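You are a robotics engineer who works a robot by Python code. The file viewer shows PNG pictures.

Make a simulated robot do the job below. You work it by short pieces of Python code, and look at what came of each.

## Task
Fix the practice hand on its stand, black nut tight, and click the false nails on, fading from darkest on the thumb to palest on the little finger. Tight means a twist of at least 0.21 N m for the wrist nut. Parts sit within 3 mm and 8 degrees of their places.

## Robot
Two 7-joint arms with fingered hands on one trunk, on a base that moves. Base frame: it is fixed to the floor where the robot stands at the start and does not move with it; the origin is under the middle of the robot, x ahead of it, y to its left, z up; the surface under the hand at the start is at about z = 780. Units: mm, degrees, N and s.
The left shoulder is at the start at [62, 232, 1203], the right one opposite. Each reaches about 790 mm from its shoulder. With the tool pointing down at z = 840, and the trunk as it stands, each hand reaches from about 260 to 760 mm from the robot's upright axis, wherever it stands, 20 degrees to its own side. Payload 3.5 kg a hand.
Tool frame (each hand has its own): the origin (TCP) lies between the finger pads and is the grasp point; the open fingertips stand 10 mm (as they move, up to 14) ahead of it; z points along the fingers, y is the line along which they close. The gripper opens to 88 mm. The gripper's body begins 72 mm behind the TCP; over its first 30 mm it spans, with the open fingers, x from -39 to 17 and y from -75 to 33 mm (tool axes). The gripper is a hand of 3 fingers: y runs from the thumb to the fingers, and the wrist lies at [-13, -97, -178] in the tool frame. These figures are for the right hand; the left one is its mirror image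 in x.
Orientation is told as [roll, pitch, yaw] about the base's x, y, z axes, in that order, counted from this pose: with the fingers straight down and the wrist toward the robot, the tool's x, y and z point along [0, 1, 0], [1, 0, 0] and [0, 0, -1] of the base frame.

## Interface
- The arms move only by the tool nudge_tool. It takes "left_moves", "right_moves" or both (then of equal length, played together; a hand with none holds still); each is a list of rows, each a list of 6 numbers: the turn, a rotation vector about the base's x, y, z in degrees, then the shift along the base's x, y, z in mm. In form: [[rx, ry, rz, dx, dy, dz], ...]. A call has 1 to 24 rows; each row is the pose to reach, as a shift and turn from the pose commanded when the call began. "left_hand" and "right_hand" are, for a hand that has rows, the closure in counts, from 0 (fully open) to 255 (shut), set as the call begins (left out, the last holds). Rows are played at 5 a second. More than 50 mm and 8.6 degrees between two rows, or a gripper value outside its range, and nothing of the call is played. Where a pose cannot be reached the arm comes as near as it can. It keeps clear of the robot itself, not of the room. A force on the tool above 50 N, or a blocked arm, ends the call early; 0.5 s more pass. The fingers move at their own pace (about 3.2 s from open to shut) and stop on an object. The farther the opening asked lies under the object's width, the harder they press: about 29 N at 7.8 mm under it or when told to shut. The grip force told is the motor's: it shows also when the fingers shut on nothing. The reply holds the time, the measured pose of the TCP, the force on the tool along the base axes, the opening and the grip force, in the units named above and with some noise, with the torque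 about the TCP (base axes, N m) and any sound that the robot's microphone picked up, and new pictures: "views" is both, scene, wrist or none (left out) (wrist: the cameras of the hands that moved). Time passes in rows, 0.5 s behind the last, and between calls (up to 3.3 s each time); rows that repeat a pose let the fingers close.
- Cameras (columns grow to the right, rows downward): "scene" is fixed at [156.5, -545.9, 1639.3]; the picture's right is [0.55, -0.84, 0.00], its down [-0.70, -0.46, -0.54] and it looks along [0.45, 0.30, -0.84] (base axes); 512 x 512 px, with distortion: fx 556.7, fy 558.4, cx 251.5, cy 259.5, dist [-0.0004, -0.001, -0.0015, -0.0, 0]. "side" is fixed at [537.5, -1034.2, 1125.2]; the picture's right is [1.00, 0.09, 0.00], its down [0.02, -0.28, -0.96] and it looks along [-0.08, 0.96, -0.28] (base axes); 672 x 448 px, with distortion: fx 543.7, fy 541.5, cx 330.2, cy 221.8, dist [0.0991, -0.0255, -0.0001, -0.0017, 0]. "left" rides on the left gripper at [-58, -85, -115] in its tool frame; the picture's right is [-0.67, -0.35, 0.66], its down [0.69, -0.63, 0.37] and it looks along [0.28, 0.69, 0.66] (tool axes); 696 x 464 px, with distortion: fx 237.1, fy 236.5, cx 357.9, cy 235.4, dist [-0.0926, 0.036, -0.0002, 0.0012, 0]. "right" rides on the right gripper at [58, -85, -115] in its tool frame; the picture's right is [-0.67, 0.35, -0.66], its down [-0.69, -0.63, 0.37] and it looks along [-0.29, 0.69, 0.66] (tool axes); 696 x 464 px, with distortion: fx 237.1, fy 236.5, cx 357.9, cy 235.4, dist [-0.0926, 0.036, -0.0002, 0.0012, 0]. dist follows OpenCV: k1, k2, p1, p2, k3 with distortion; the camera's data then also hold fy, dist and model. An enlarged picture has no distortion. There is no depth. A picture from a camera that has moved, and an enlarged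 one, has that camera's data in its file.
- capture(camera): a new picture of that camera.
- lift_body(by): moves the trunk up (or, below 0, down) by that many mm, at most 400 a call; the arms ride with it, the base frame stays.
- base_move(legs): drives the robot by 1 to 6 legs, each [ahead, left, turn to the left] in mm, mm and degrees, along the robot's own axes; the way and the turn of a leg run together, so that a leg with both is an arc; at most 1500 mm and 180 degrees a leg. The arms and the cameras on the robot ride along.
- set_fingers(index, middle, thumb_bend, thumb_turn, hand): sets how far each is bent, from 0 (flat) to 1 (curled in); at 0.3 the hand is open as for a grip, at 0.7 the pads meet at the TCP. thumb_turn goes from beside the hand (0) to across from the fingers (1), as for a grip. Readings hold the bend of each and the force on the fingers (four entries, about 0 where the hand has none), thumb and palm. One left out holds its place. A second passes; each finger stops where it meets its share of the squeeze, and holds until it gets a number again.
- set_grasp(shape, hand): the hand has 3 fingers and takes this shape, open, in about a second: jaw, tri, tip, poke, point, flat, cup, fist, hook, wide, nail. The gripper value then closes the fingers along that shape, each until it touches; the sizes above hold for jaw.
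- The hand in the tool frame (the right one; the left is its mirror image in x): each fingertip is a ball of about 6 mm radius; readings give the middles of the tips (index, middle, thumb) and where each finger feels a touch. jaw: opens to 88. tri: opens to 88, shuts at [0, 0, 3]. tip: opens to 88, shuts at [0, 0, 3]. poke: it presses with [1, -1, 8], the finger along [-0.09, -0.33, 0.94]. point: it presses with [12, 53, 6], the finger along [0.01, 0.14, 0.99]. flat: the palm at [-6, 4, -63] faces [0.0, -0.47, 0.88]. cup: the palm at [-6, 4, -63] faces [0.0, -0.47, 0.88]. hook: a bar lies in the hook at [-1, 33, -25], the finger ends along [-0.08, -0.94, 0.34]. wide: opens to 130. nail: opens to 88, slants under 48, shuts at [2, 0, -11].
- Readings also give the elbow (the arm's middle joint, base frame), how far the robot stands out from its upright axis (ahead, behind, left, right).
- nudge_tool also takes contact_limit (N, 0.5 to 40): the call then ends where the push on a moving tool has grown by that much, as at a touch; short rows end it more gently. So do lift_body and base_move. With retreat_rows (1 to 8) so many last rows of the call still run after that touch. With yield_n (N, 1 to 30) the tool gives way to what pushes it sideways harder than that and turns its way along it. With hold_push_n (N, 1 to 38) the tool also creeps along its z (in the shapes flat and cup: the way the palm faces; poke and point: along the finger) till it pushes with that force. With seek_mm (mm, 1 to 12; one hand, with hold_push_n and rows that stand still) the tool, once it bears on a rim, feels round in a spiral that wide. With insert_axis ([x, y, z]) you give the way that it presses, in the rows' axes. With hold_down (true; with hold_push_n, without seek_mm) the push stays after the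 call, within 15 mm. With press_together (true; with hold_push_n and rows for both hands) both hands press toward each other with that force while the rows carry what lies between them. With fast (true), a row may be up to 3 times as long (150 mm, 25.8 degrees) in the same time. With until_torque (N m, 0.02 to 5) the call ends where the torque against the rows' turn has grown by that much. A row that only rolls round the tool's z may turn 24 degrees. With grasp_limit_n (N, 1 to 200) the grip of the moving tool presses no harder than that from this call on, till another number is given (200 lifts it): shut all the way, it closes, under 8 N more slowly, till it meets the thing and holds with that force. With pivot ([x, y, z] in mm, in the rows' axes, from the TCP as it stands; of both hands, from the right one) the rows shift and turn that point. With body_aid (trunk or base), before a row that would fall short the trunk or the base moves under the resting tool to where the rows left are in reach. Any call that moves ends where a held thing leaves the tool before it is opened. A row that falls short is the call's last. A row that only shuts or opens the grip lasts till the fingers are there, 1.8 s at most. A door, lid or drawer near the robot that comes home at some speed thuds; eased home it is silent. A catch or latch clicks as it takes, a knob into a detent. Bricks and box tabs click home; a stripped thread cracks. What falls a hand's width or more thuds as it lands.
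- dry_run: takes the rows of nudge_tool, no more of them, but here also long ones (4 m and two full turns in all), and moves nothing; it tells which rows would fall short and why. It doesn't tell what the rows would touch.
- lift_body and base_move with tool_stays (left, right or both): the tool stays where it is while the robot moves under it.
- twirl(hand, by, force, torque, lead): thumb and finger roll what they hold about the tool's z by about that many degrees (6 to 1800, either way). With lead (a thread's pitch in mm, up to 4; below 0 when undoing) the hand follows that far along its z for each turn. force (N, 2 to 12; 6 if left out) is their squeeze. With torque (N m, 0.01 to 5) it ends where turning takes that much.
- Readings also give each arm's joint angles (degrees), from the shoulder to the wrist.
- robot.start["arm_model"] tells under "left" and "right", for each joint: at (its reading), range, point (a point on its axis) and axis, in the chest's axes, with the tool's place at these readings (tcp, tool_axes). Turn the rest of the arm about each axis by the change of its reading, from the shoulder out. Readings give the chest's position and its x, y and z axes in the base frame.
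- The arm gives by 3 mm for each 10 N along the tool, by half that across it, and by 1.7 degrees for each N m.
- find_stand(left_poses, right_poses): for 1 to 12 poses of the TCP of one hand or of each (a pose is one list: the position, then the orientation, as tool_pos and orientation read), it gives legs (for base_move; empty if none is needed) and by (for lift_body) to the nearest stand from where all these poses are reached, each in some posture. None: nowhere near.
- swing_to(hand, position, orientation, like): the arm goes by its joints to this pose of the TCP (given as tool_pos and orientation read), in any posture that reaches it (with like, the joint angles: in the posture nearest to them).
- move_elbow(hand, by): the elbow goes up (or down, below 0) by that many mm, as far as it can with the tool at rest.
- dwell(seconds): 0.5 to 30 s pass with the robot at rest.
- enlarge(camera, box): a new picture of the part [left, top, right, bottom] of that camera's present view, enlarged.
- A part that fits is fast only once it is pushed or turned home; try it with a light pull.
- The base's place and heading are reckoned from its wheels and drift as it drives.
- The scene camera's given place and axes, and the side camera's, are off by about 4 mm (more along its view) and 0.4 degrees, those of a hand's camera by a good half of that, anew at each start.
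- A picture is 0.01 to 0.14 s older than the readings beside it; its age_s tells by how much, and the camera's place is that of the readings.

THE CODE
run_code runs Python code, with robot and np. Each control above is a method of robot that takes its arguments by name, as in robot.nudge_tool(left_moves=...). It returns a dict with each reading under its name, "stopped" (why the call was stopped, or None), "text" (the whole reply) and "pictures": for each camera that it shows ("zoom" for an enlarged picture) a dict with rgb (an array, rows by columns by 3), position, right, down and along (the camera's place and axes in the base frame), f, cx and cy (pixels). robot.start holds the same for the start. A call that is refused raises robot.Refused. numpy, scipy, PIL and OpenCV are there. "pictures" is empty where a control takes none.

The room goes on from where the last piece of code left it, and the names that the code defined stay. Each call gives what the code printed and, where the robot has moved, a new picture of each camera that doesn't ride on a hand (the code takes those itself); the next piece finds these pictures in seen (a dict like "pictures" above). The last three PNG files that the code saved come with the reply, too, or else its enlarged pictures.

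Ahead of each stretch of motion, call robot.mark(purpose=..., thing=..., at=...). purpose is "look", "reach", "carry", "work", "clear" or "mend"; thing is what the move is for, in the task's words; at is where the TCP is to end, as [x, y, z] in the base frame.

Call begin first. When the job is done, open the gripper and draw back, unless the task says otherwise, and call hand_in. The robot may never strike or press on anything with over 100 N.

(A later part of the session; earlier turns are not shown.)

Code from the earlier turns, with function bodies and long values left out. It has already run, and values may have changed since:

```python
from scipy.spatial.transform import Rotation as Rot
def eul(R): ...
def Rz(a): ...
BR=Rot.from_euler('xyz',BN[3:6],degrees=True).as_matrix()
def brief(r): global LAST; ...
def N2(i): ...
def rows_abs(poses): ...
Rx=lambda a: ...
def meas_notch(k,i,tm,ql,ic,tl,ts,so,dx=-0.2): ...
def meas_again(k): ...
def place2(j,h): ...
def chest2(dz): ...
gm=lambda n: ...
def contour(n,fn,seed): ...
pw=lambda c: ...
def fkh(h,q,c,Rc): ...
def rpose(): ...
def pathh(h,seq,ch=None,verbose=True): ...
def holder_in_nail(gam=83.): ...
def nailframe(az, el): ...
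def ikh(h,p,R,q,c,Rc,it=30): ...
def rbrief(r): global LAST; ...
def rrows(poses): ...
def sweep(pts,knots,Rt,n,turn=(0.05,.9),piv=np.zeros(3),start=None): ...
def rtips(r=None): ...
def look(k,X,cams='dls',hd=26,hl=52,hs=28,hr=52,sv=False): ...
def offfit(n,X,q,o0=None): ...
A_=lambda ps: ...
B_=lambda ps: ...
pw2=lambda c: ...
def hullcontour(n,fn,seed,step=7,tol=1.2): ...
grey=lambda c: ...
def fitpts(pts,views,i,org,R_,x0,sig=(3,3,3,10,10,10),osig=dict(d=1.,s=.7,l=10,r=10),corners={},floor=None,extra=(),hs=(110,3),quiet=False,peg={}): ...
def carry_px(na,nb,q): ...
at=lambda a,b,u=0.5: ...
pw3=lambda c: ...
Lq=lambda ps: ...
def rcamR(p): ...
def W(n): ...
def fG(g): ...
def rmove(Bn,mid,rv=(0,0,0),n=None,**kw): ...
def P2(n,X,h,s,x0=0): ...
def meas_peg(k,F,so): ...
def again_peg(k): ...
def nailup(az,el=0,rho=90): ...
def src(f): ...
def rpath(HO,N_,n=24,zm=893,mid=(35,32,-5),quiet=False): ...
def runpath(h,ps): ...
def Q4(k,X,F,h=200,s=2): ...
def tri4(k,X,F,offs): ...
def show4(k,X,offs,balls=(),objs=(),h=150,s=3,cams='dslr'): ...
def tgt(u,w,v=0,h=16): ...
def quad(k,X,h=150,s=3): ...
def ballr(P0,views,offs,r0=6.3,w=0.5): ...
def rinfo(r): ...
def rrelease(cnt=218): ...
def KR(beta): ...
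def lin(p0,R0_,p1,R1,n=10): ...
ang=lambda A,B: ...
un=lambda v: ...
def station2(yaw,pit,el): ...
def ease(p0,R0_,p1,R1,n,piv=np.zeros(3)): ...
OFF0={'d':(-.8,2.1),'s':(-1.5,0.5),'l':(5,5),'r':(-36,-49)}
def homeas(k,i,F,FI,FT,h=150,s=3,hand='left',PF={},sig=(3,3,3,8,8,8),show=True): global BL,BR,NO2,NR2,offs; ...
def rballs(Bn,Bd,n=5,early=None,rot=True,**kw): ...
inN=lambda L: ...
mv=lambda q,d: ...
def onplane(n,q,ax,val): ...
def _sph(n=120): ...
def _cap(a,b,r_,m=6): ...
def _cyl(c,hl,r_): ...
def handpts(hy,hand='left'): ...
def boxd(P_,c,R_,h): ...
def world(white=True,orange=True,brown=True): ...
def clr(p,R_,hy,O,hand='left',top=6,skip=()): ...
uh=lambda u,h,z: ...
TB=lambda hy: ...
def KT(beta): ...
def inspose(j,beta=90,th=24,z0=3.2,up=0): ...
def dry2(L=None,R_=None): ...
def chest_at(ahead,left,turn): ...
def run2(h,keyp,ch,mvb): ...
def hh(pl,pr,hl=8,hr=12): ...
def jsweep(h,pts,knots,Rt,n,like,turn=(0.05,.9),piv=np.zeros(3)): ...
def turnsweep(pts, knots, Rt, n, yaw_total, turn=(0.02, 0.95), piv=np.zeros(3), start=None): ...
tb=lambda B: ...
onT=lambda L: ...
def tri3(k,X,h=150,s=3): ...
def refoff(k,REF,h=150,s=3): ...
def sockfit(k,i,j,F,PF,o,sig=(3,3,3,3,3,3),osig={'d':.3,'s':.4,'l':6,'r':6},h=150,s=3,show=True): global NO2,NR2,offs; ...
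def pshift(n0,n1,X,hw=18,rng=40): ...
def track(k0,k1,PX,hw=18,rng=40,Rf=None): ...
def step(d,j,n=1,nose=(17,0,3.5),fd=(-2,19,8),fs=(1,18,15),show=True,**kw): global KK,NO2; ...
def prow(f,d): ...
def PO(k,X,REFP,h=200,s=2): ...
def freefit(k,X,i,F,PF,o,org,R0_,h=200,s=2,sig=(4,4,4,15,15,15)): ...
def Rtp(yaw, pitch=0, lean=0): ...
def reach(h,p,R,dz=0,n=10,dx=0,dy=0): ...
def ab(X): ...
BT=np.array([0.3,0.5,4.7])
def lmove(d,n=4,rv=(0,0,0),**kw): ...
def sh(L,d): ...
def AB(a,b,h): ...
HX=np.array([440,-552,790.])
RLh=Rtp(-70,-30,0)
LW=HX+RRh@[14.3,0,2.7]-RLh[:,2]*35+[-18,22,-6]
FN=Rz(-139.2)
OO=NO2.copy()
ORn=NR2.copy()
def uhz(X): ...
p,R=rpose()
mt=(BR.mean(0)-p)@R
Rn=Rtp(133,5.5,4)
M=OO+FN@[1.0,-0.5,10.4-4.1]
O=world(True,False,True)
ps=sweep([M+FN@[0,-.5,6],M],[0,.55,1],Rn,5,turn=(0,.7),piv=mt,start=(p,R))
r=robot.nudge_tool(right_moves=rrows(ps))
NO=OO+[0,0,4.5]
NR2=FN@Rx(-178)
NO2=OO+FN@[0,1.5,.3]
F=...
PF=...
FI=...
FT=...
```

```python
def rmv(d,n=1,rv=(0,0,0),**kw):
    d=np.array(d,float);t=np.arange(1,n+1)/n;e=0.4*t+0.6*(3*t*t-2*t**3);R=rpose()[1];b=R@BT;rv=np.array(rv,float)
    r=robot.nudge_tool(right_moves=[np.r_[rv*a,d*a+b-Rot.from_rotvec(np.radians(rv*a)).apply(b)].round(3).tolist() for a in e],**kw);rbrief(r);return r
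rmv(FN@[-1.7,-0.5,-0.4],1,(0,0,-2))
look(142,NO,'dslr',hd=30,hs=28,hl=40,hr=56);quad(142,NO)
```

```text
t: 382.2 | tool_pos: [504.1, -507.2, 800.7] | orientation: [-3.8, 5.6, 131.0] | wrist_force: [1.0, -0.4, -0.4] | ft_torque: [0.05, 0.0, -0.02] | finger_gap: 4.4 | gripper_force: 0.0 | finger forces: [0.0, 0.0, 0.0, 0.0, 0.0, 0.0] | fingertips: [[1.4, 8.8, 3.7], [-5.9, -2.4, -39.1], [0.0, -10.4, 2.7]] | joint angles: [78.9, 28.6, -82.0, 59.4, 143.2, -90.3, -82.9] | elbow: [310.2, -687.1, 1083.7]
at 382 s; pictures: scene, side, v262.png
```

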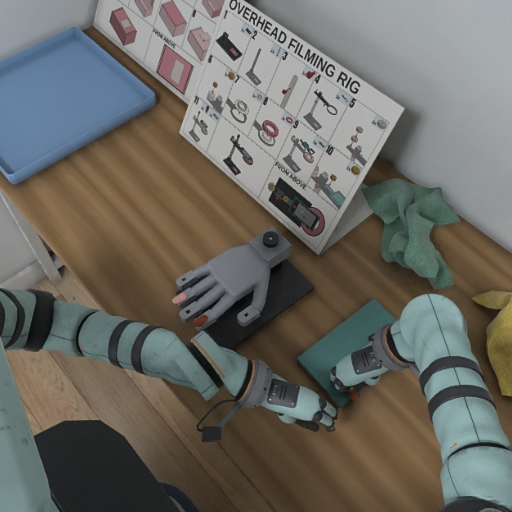

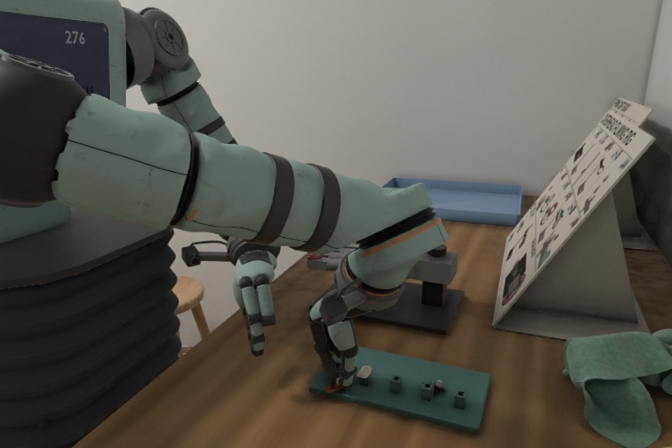

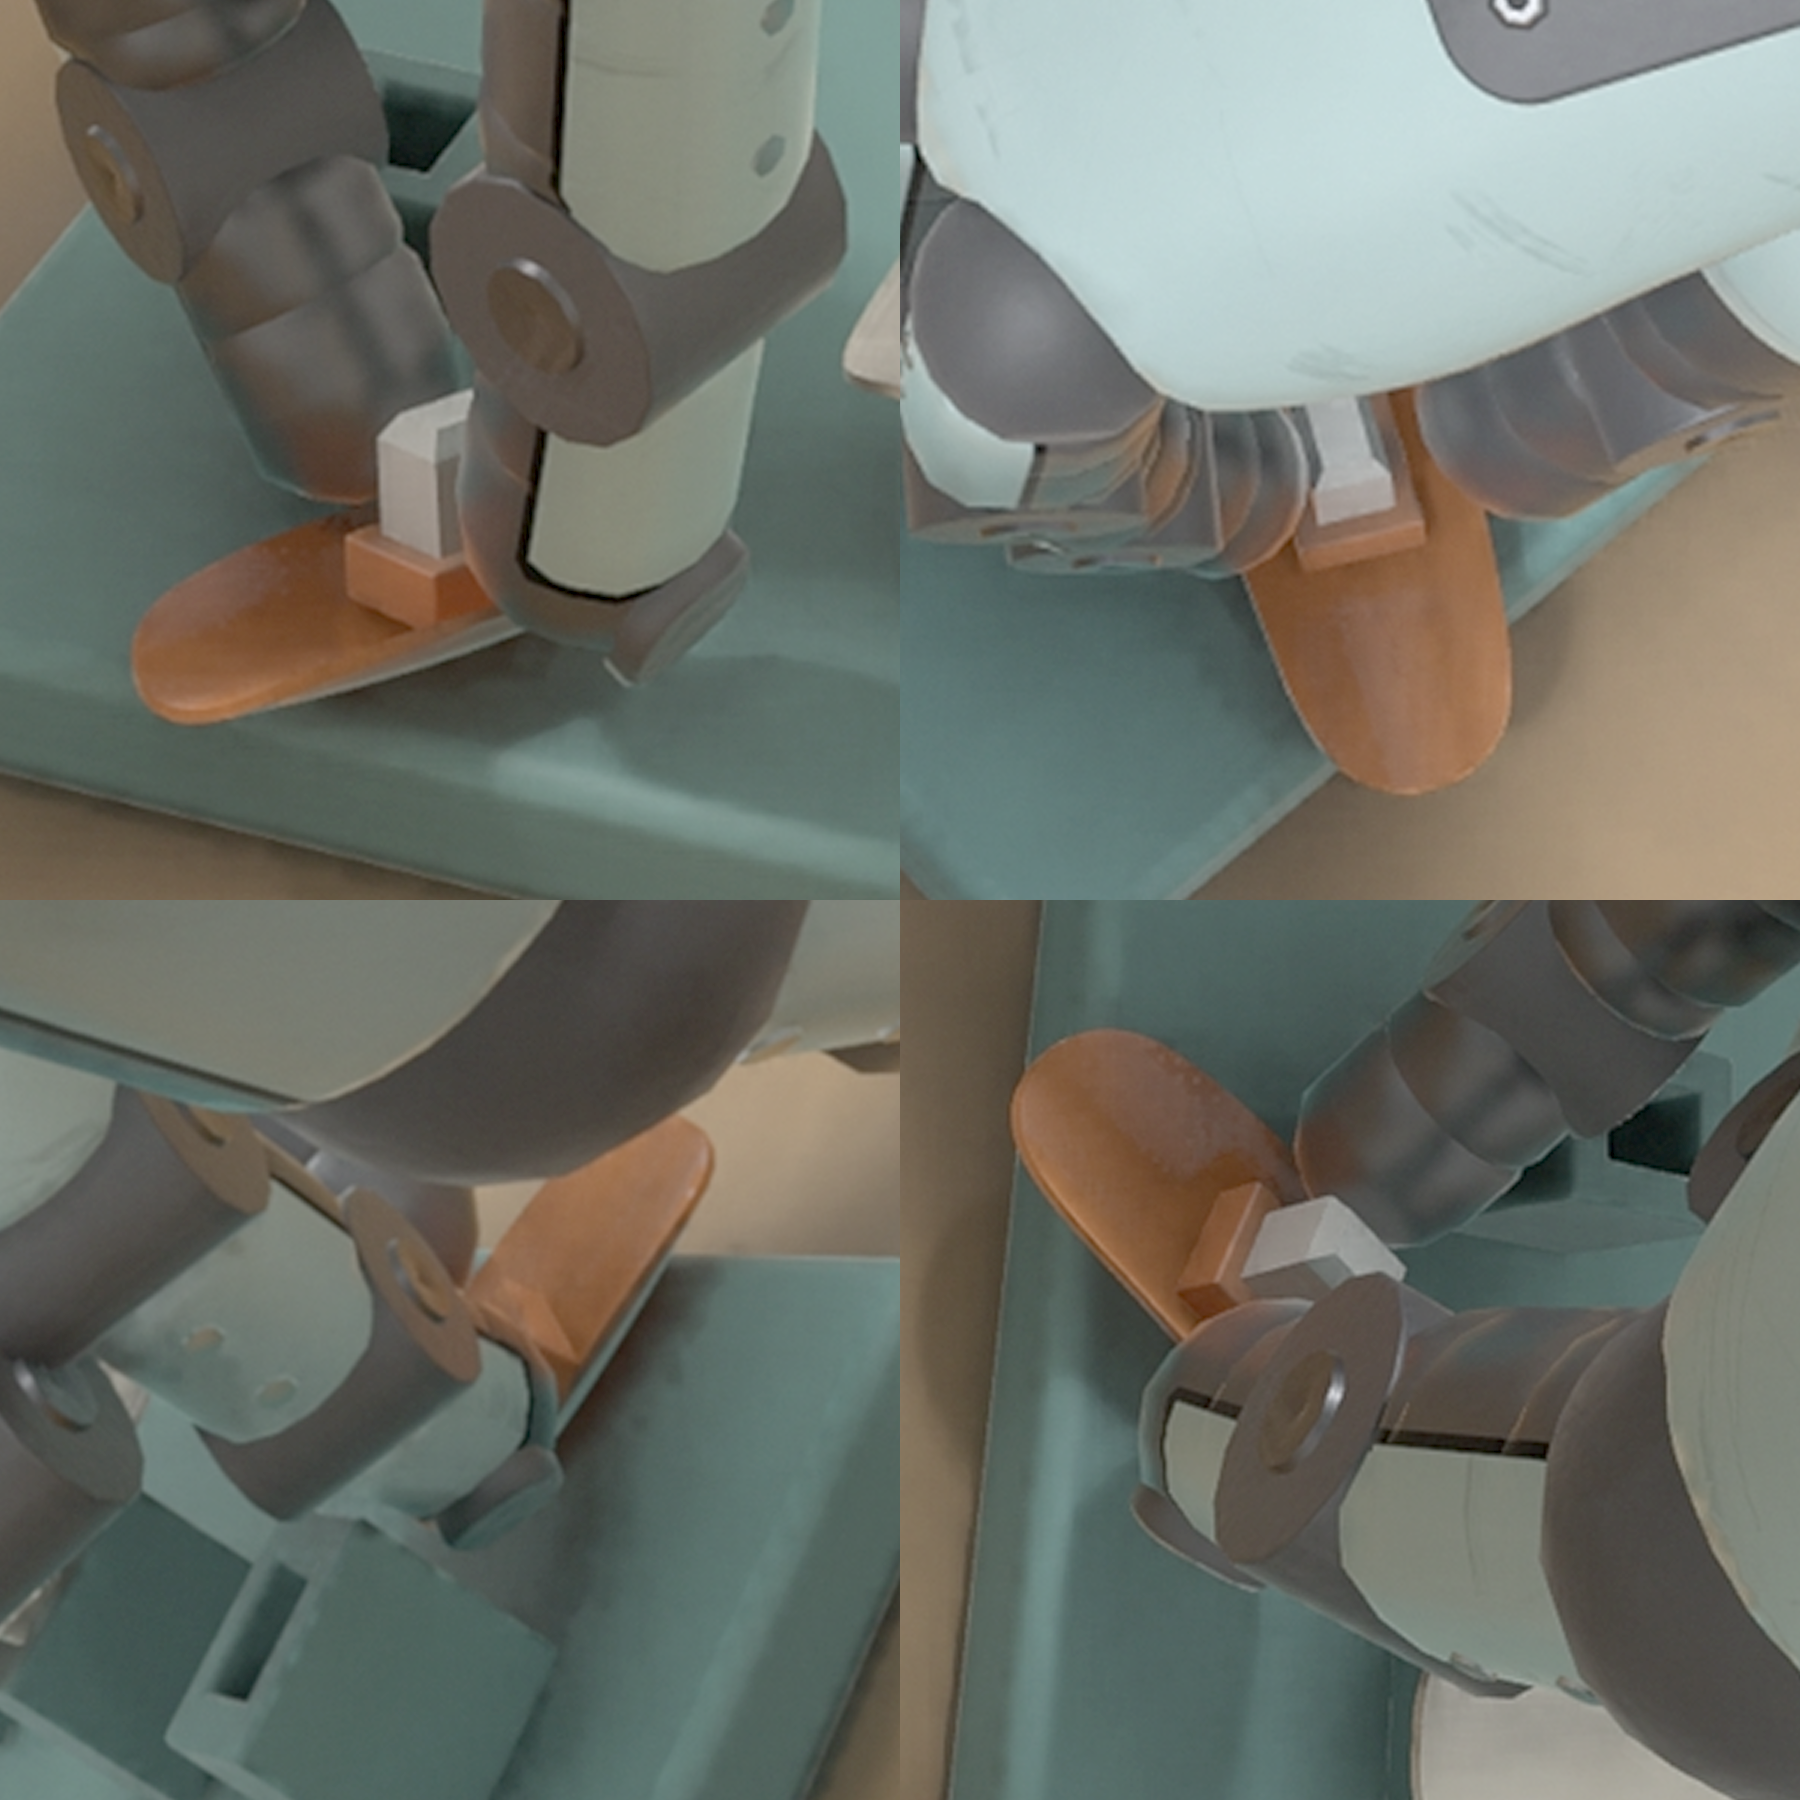

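```python
r=robot.nudge_tool(right_moves=[[0]*6],right_hand=255,grasp_limit_n=1.3);rbrief(r)
look(143,NO,'dslr',hd=30,hs=28,hl=40,hr=56);quad(143,NO)
```

```text
t: 383.1 | tool_pos: [503.9, -507.2, 800.2] | orientation: [-3.8, 5.6, 131.0] | wrist_force: [0.7, -0.2, 0.8] | mean force: [0.22, 0.04, 0.29] | ft_torque: [0.03, -0.02, -0.01] | finger_gap: 0.7 | gripper_force: 1.2 | finger forces: [2.1, 0.0, 0.0, 0.0, 1.9, 0.0] | fingertips: [[1.5, 7.4, 3.9], [-7.3, -3.0, -41.4], [1.0, -6.0, 3.4]] | touch: [[1.6, 2.2, 3.8], -, [1.1, -2.2, 3.9]] | joint angles: [78.8, 28.6, -82.0, 59.5, 143.1, -90.2, -82.9] | elbow: [304.4, -685.1, 1084.8]
at 383 s; pictures: scene, side, v263.png
```

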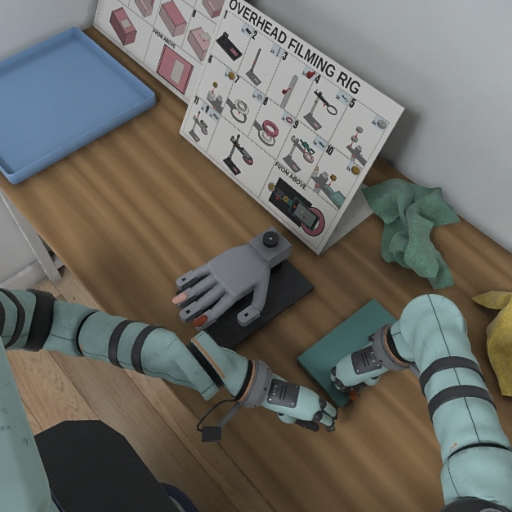

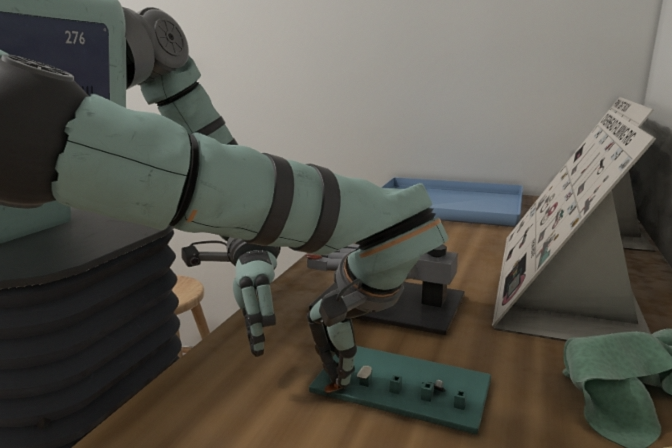

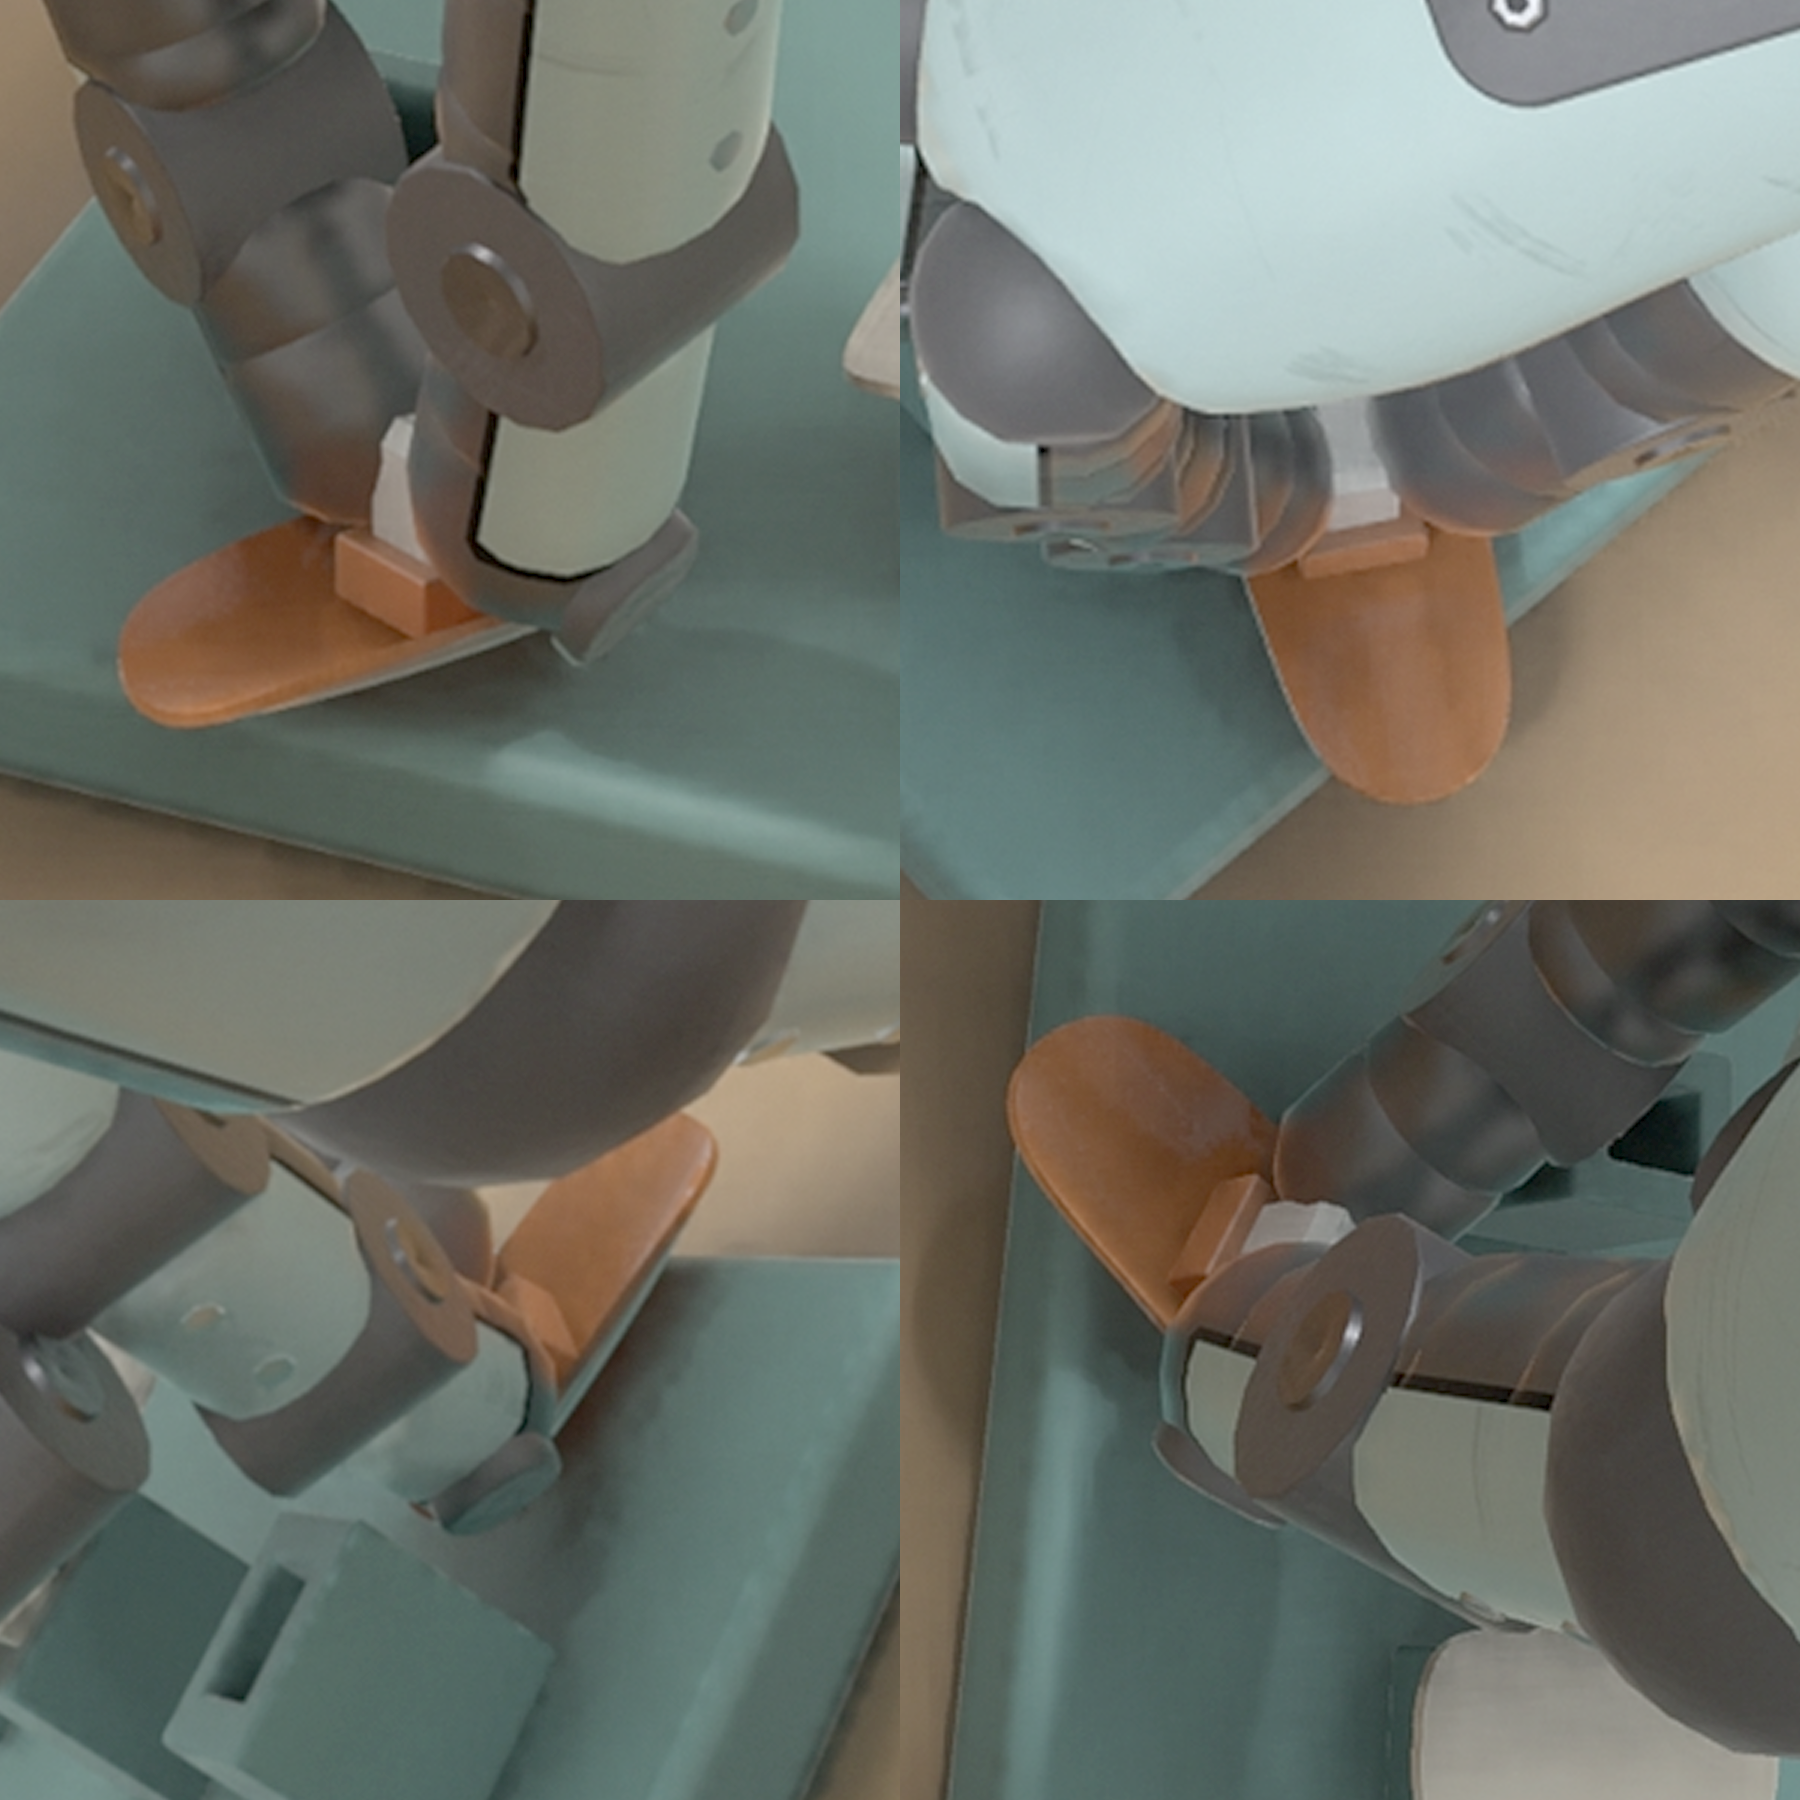

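```python
NR2=Rz(-139.5)@Rx(-176);pr,Rr=rpose();NRr=Rr.T@NR2;NOr=np.array([1.0,0.9,5.0])+NRr@[0,0,4.6]
NH=RLh@KT(85).T;RRh=NH@NRr.T;n=20
psR=turnsweep([np.array([499,-512,794.5]),np.array([476,-541,794.]),HX],[0,.1,.5,1],RRh,n,-113,turn=(0.04,1),piv=NOr,start=(pr,Rr))
LP=HX+NH@[14.3,0,2.7];LH=LP-RLh[:,2]*15
psL=sweep([LW+[1,-1,1],LP-RLh[:,2]*27+[-4,4,0],LH],[0,.35,.8,1],RLh,n,piv=BT)
print(runpath('left',psL));print(runpath('right',psR));print(dry2(psL,psR));print(hh(psL,psR,11.3,7))
print([clr(a,b,7,O,'right',1)[0] for a,b in psR]);print(max(ang(a[1],b[1]) for a,b in zip(psR,psR[1:])),eul(RRh))
print([round(float((a+(NOr+N2(0)@NRr.T)@b.T)[:,2].min()),1) for a,b in psR]);print(clr(*psR[-1],7,O,'right',12))
```

```text
err 0 minmg 33 endmg 41 zw 923 q [ 32.  18. -51. 102.  28. -41.  24.] elb [312. -91. 893.] wr [ 387. -366.  923.]
err 0 minmg 23 endmg 37 zw 890 q [ 32.  42. -35.  80. 127. -67.   9.] elb [ 130. -770.  952.] wr [ 409. -736.  890.]
every row is in reach
[32, 34, 37, 40, 43, 47, 51, 54, 57, 57, 53, 47, 41, 36, 32, 28, 23, 20, 18, 17]
[(4.1, 'inail', 'tray'), (5.9, 'inail', 'tray'), (6.2, 'inail', 'tray'), (5.9, 'inail', 'tray'), (5.7, 'inail', 'tray'), (5.8, 'inail', 'tray'), (9.0, 'inail', 'tray'), (12.0, 'inail', 'table'), (11.7, 'inail', 'table'), (11.4, 'inail', 'table'), (11.1, 'inail', 'table'), (10.6, 'inail', 'table'), (10.2, 'inail', 'table'), (9.6, 'inail', 'table'), (9.1, 'inail', 'table'), (8.5, 'inail', 'table'), (8.0, 'inail', 'table'), (7.4, 'inail', 'table'), (6.9, 'inail', 'table'), (6.5, 'inail', 'table')]
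7.876375564849912 [56.19  4.7  19.13]
[787.2, 789.0, 789.3, 789.2, 789.1, 788.9, 788.7, 788.4, 788.1, 787.7, 787.2, 786.6, 786.0, 785.3, 784.5, 783.8, 783.1, 782.5, 781.9, 781.3]
[(6.5, 'inail', 'table'), (7.0, 'i0', 'table'), (7.5, 'tnail', 'table'), (8.0, 't0', 'table'), (10.1, 'mj', 'table'), (12.3, 'm2', 'table'), (12.3, 'ij', 'table'), (13.2, 'm1', 'table'), (14.2, 'i1', 'table'), (14.9, 'tj', 'table'), (15.3, 'mj0', 'table'), (17.5, 't1', 'table')]
at 383 s; pictures: scene, side
```

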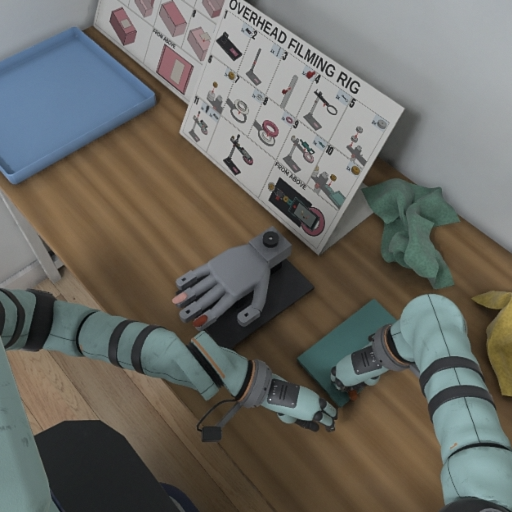

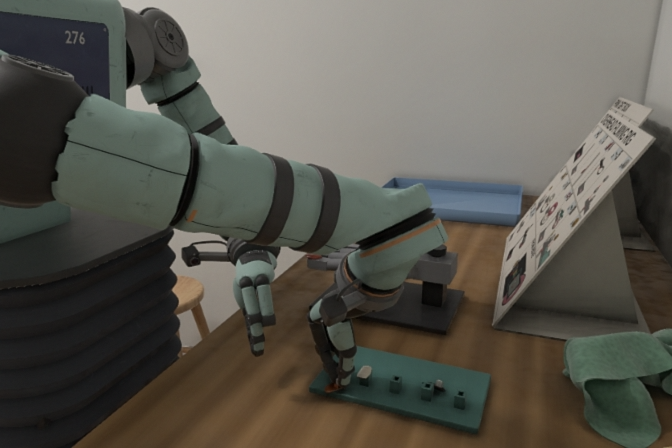

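```python
HX=np.array([440,-552,794.])
psR=turnsweep([np.array([499,-512,795.]),np.array([476,-541,796.]),HX],[0,.1,.5,1],RRh,n,-113,turn=(0.04,1),piv=NOr,start=(pr,Rr))
LP=HX+NH@[14.3,0,2.7];LH=LP-RLh[:,2]*20
psL=sweep([LW+[1,-1,2],LP-RLh[:,2]*30+[-4,4,0],LH],[0,.35,.8,1],RLh,n,piv=BT)
robot.mark(purpose='carry',thing='orange false nail',at=psR[-1][0].round(1).tolist())
r=robot.nudge_tool(left_moves=rows_abs(psL),right_moves=rrows(psR));brief(r);rbrief(r)
NO=HX+NH@[11,0,0];NO2=HX.copy();NR2=NH.copy();look(144,NO,'dslr',hd=34,hs=32,hl=64,hr=64);quad(144,NO)
```

```text
t: 387.7 | tool_pos: [432.0, -533.2, 827.1] | orientation: [-0.1, -29.8, -69.9] | wrist_force: [-0.8, -0.5, -0.3] | ft_torque: [0.0, 0.02, -0.03] | finger_gap: 9.5 | gripper_force: 0.2 | finger forces: [0.0, 0.1, 0.0, 0.0, 0.0, 0.1] | fingertips: [[-0.1, 11.2, 2.6], [6.8, -3.3, -41.1], [0.3, -12.3, 3.6]] | joint angles: [32.3, 17.9, -50.0, 103.9, 29.3, -43.3, 24.7] | right joints allow a turn about the tool's z of: [140.0, -60.0]
t: 387.7 | tool_pos: [438.9, -560.7, 800.1] | orientation: [56.3, 4.9, 19.0] | wrist_force: [0.1, 0.5, -0.3] | ft_torque: [-0.03, 0.01, 0.03] | finger_gap: 0.0 | gripper_force: 0.9 | finger forces: [2.0, 0.0, 0.0, 0.0, 1.9, 0.0] | fingertips: [[1.5, 7.4, 3.9], [-7.3, -3.0, -41.4], [1.0, -6.0, 3.4]] | touch: [[0.7, 2.8, 4.1], -, [0.0, -2.0, 3.9]] | joint angles: [42.5, 52.4, -56.1, 82.6, 143.2, -51.7, -2.1] | elbow: [148.0, -804.3, 1005.8]
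at 388 s; pictures: scene, side, v264.png
```

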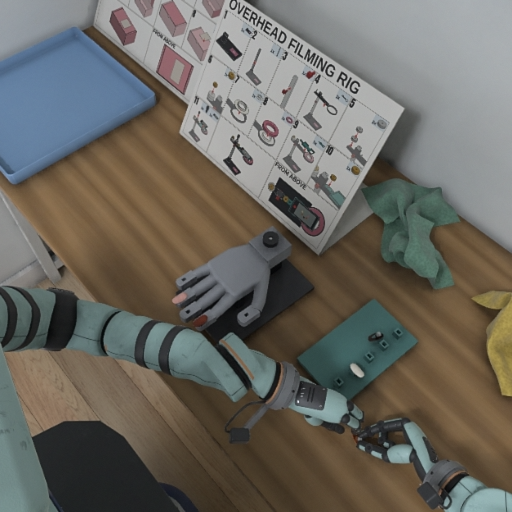

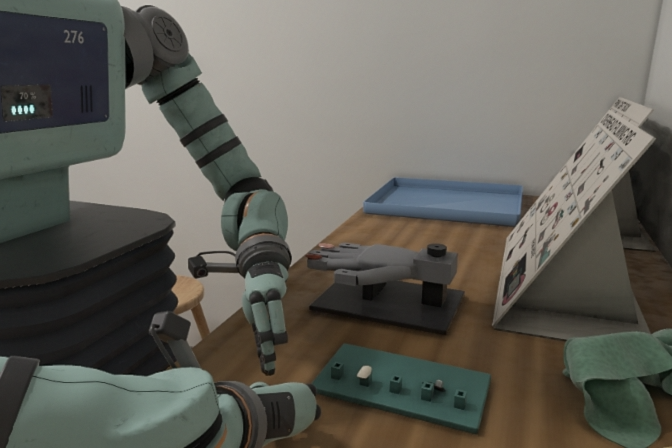

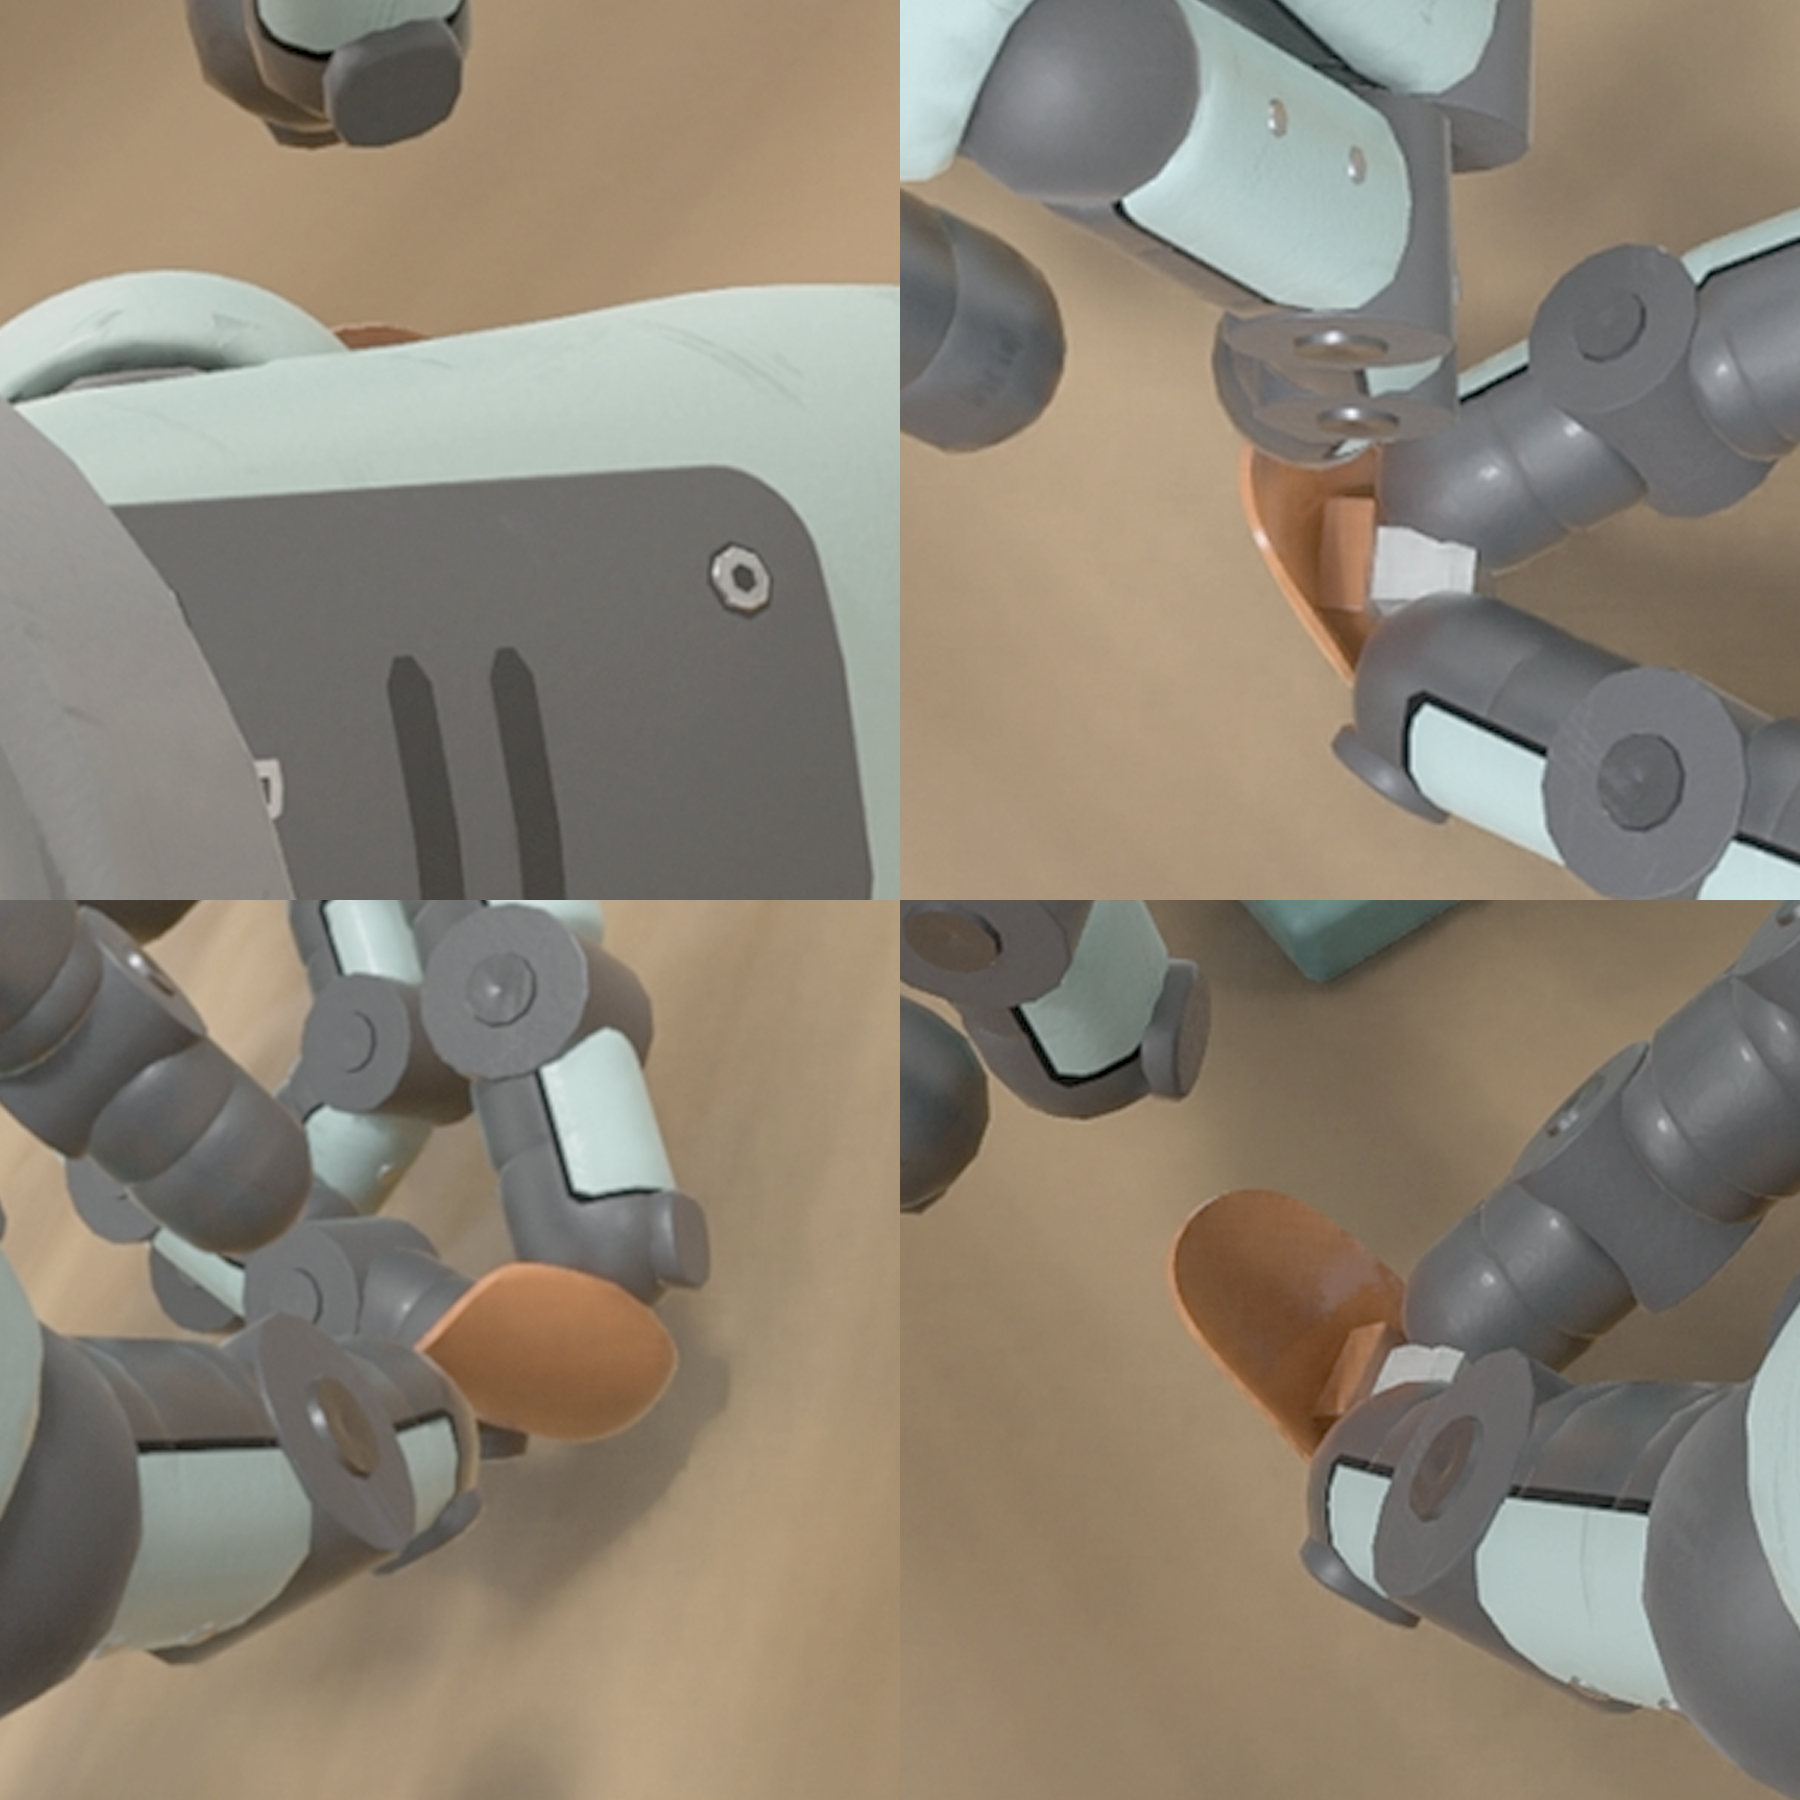

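```python
OFF0.update({'l':(0,0),'r':(0,-10),'d':(0,1),'s':(2,0)})
F={'s':[(1244,452),(1241,490),(1250,535),(1280,587),(1320,648),(1350,685)],'d':[(340,328),(375,323),(415,330)],
'l':[(425,1340),(470,1292),(510,1263),(560,1265),(610,1282),(650,1312),(678,1355),(665,1395),(635,1428),(585,1443),(530,1435),(490,1420)],
'r':[(1168,1265),(1178,1225),(1205,1198),(1250,1189),(1295,1202),(1350,1240),(1395,1282),(1180,1310),(1225,1372),(1300,1455)]}
PF={'s':[(1382,527),(1410,527),(1476,550),(1473,588)],'r':[(1395,1348),(1463,1355),(1372,1390)]}
FI={'l':[(312,1175),(303,1210),(278,1240),(235,1254),(195,1248),(300,1130)],'s':[(1213,360),(1222,405),(1255,447),(1300,466)],'r':[(1000,1085),(1035,1110),(1085,1119),(1130,1105)]}
FT={'l':[(370,1336),(415,1348),(455,1385),(478,1440)],'s':[(1065,350),(1045,280),(1000,243),(1050,400),(1010,440),(955,452)],'r':[(989,1100),(975,1050),(940,1018),(978,1155),(945,1195)],'d':[(204,70),(235,105)]}
homeas(144,0,F,FI,FT,PF=PF,sig=(3,3,3,3,4,3));print(NO2,np.degrees(Rot.from_matrix(NH.T@NR2).as_rotvec()))
```

```text
nail [-1.16 -2.88  2.24  4.23  3.99 -3.35] peg tip [-1.55 -2.41 -3.72] cost 20.2 {'s144_n': [1.4, -0.0], 'd144_n': [-0.2, 1.4], 'l144_n': [-7.2, -5.2], 'r144_n': [-11.0, -36.8]}
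(np.float64(5.62), np.float64(0.68)) (np.float64(6.47), np.float64(0.12)) 
balls in nail [[34.97 -0.07 -5.66]
 [33.46  1.58 16.78]] 
read [[34.65  0.59 -9.05]
 [32.15  2.79 14.24]]
balls in tool [[ -0.6    7.9    4.54]
 [ -0.65 -14.66   4.6 ]]
nail in left tool [-1.99  0.02 39.04] [ 68.86 -65.58  75.31]
nail in right tool [-1.41  1.56 12.13] [ 65.23 -82.5  -81.83]
[ 436.7  -551.61  792.09] [ 4.34  3.86 -3.49]
at 388 s; pictures: v265.png
```

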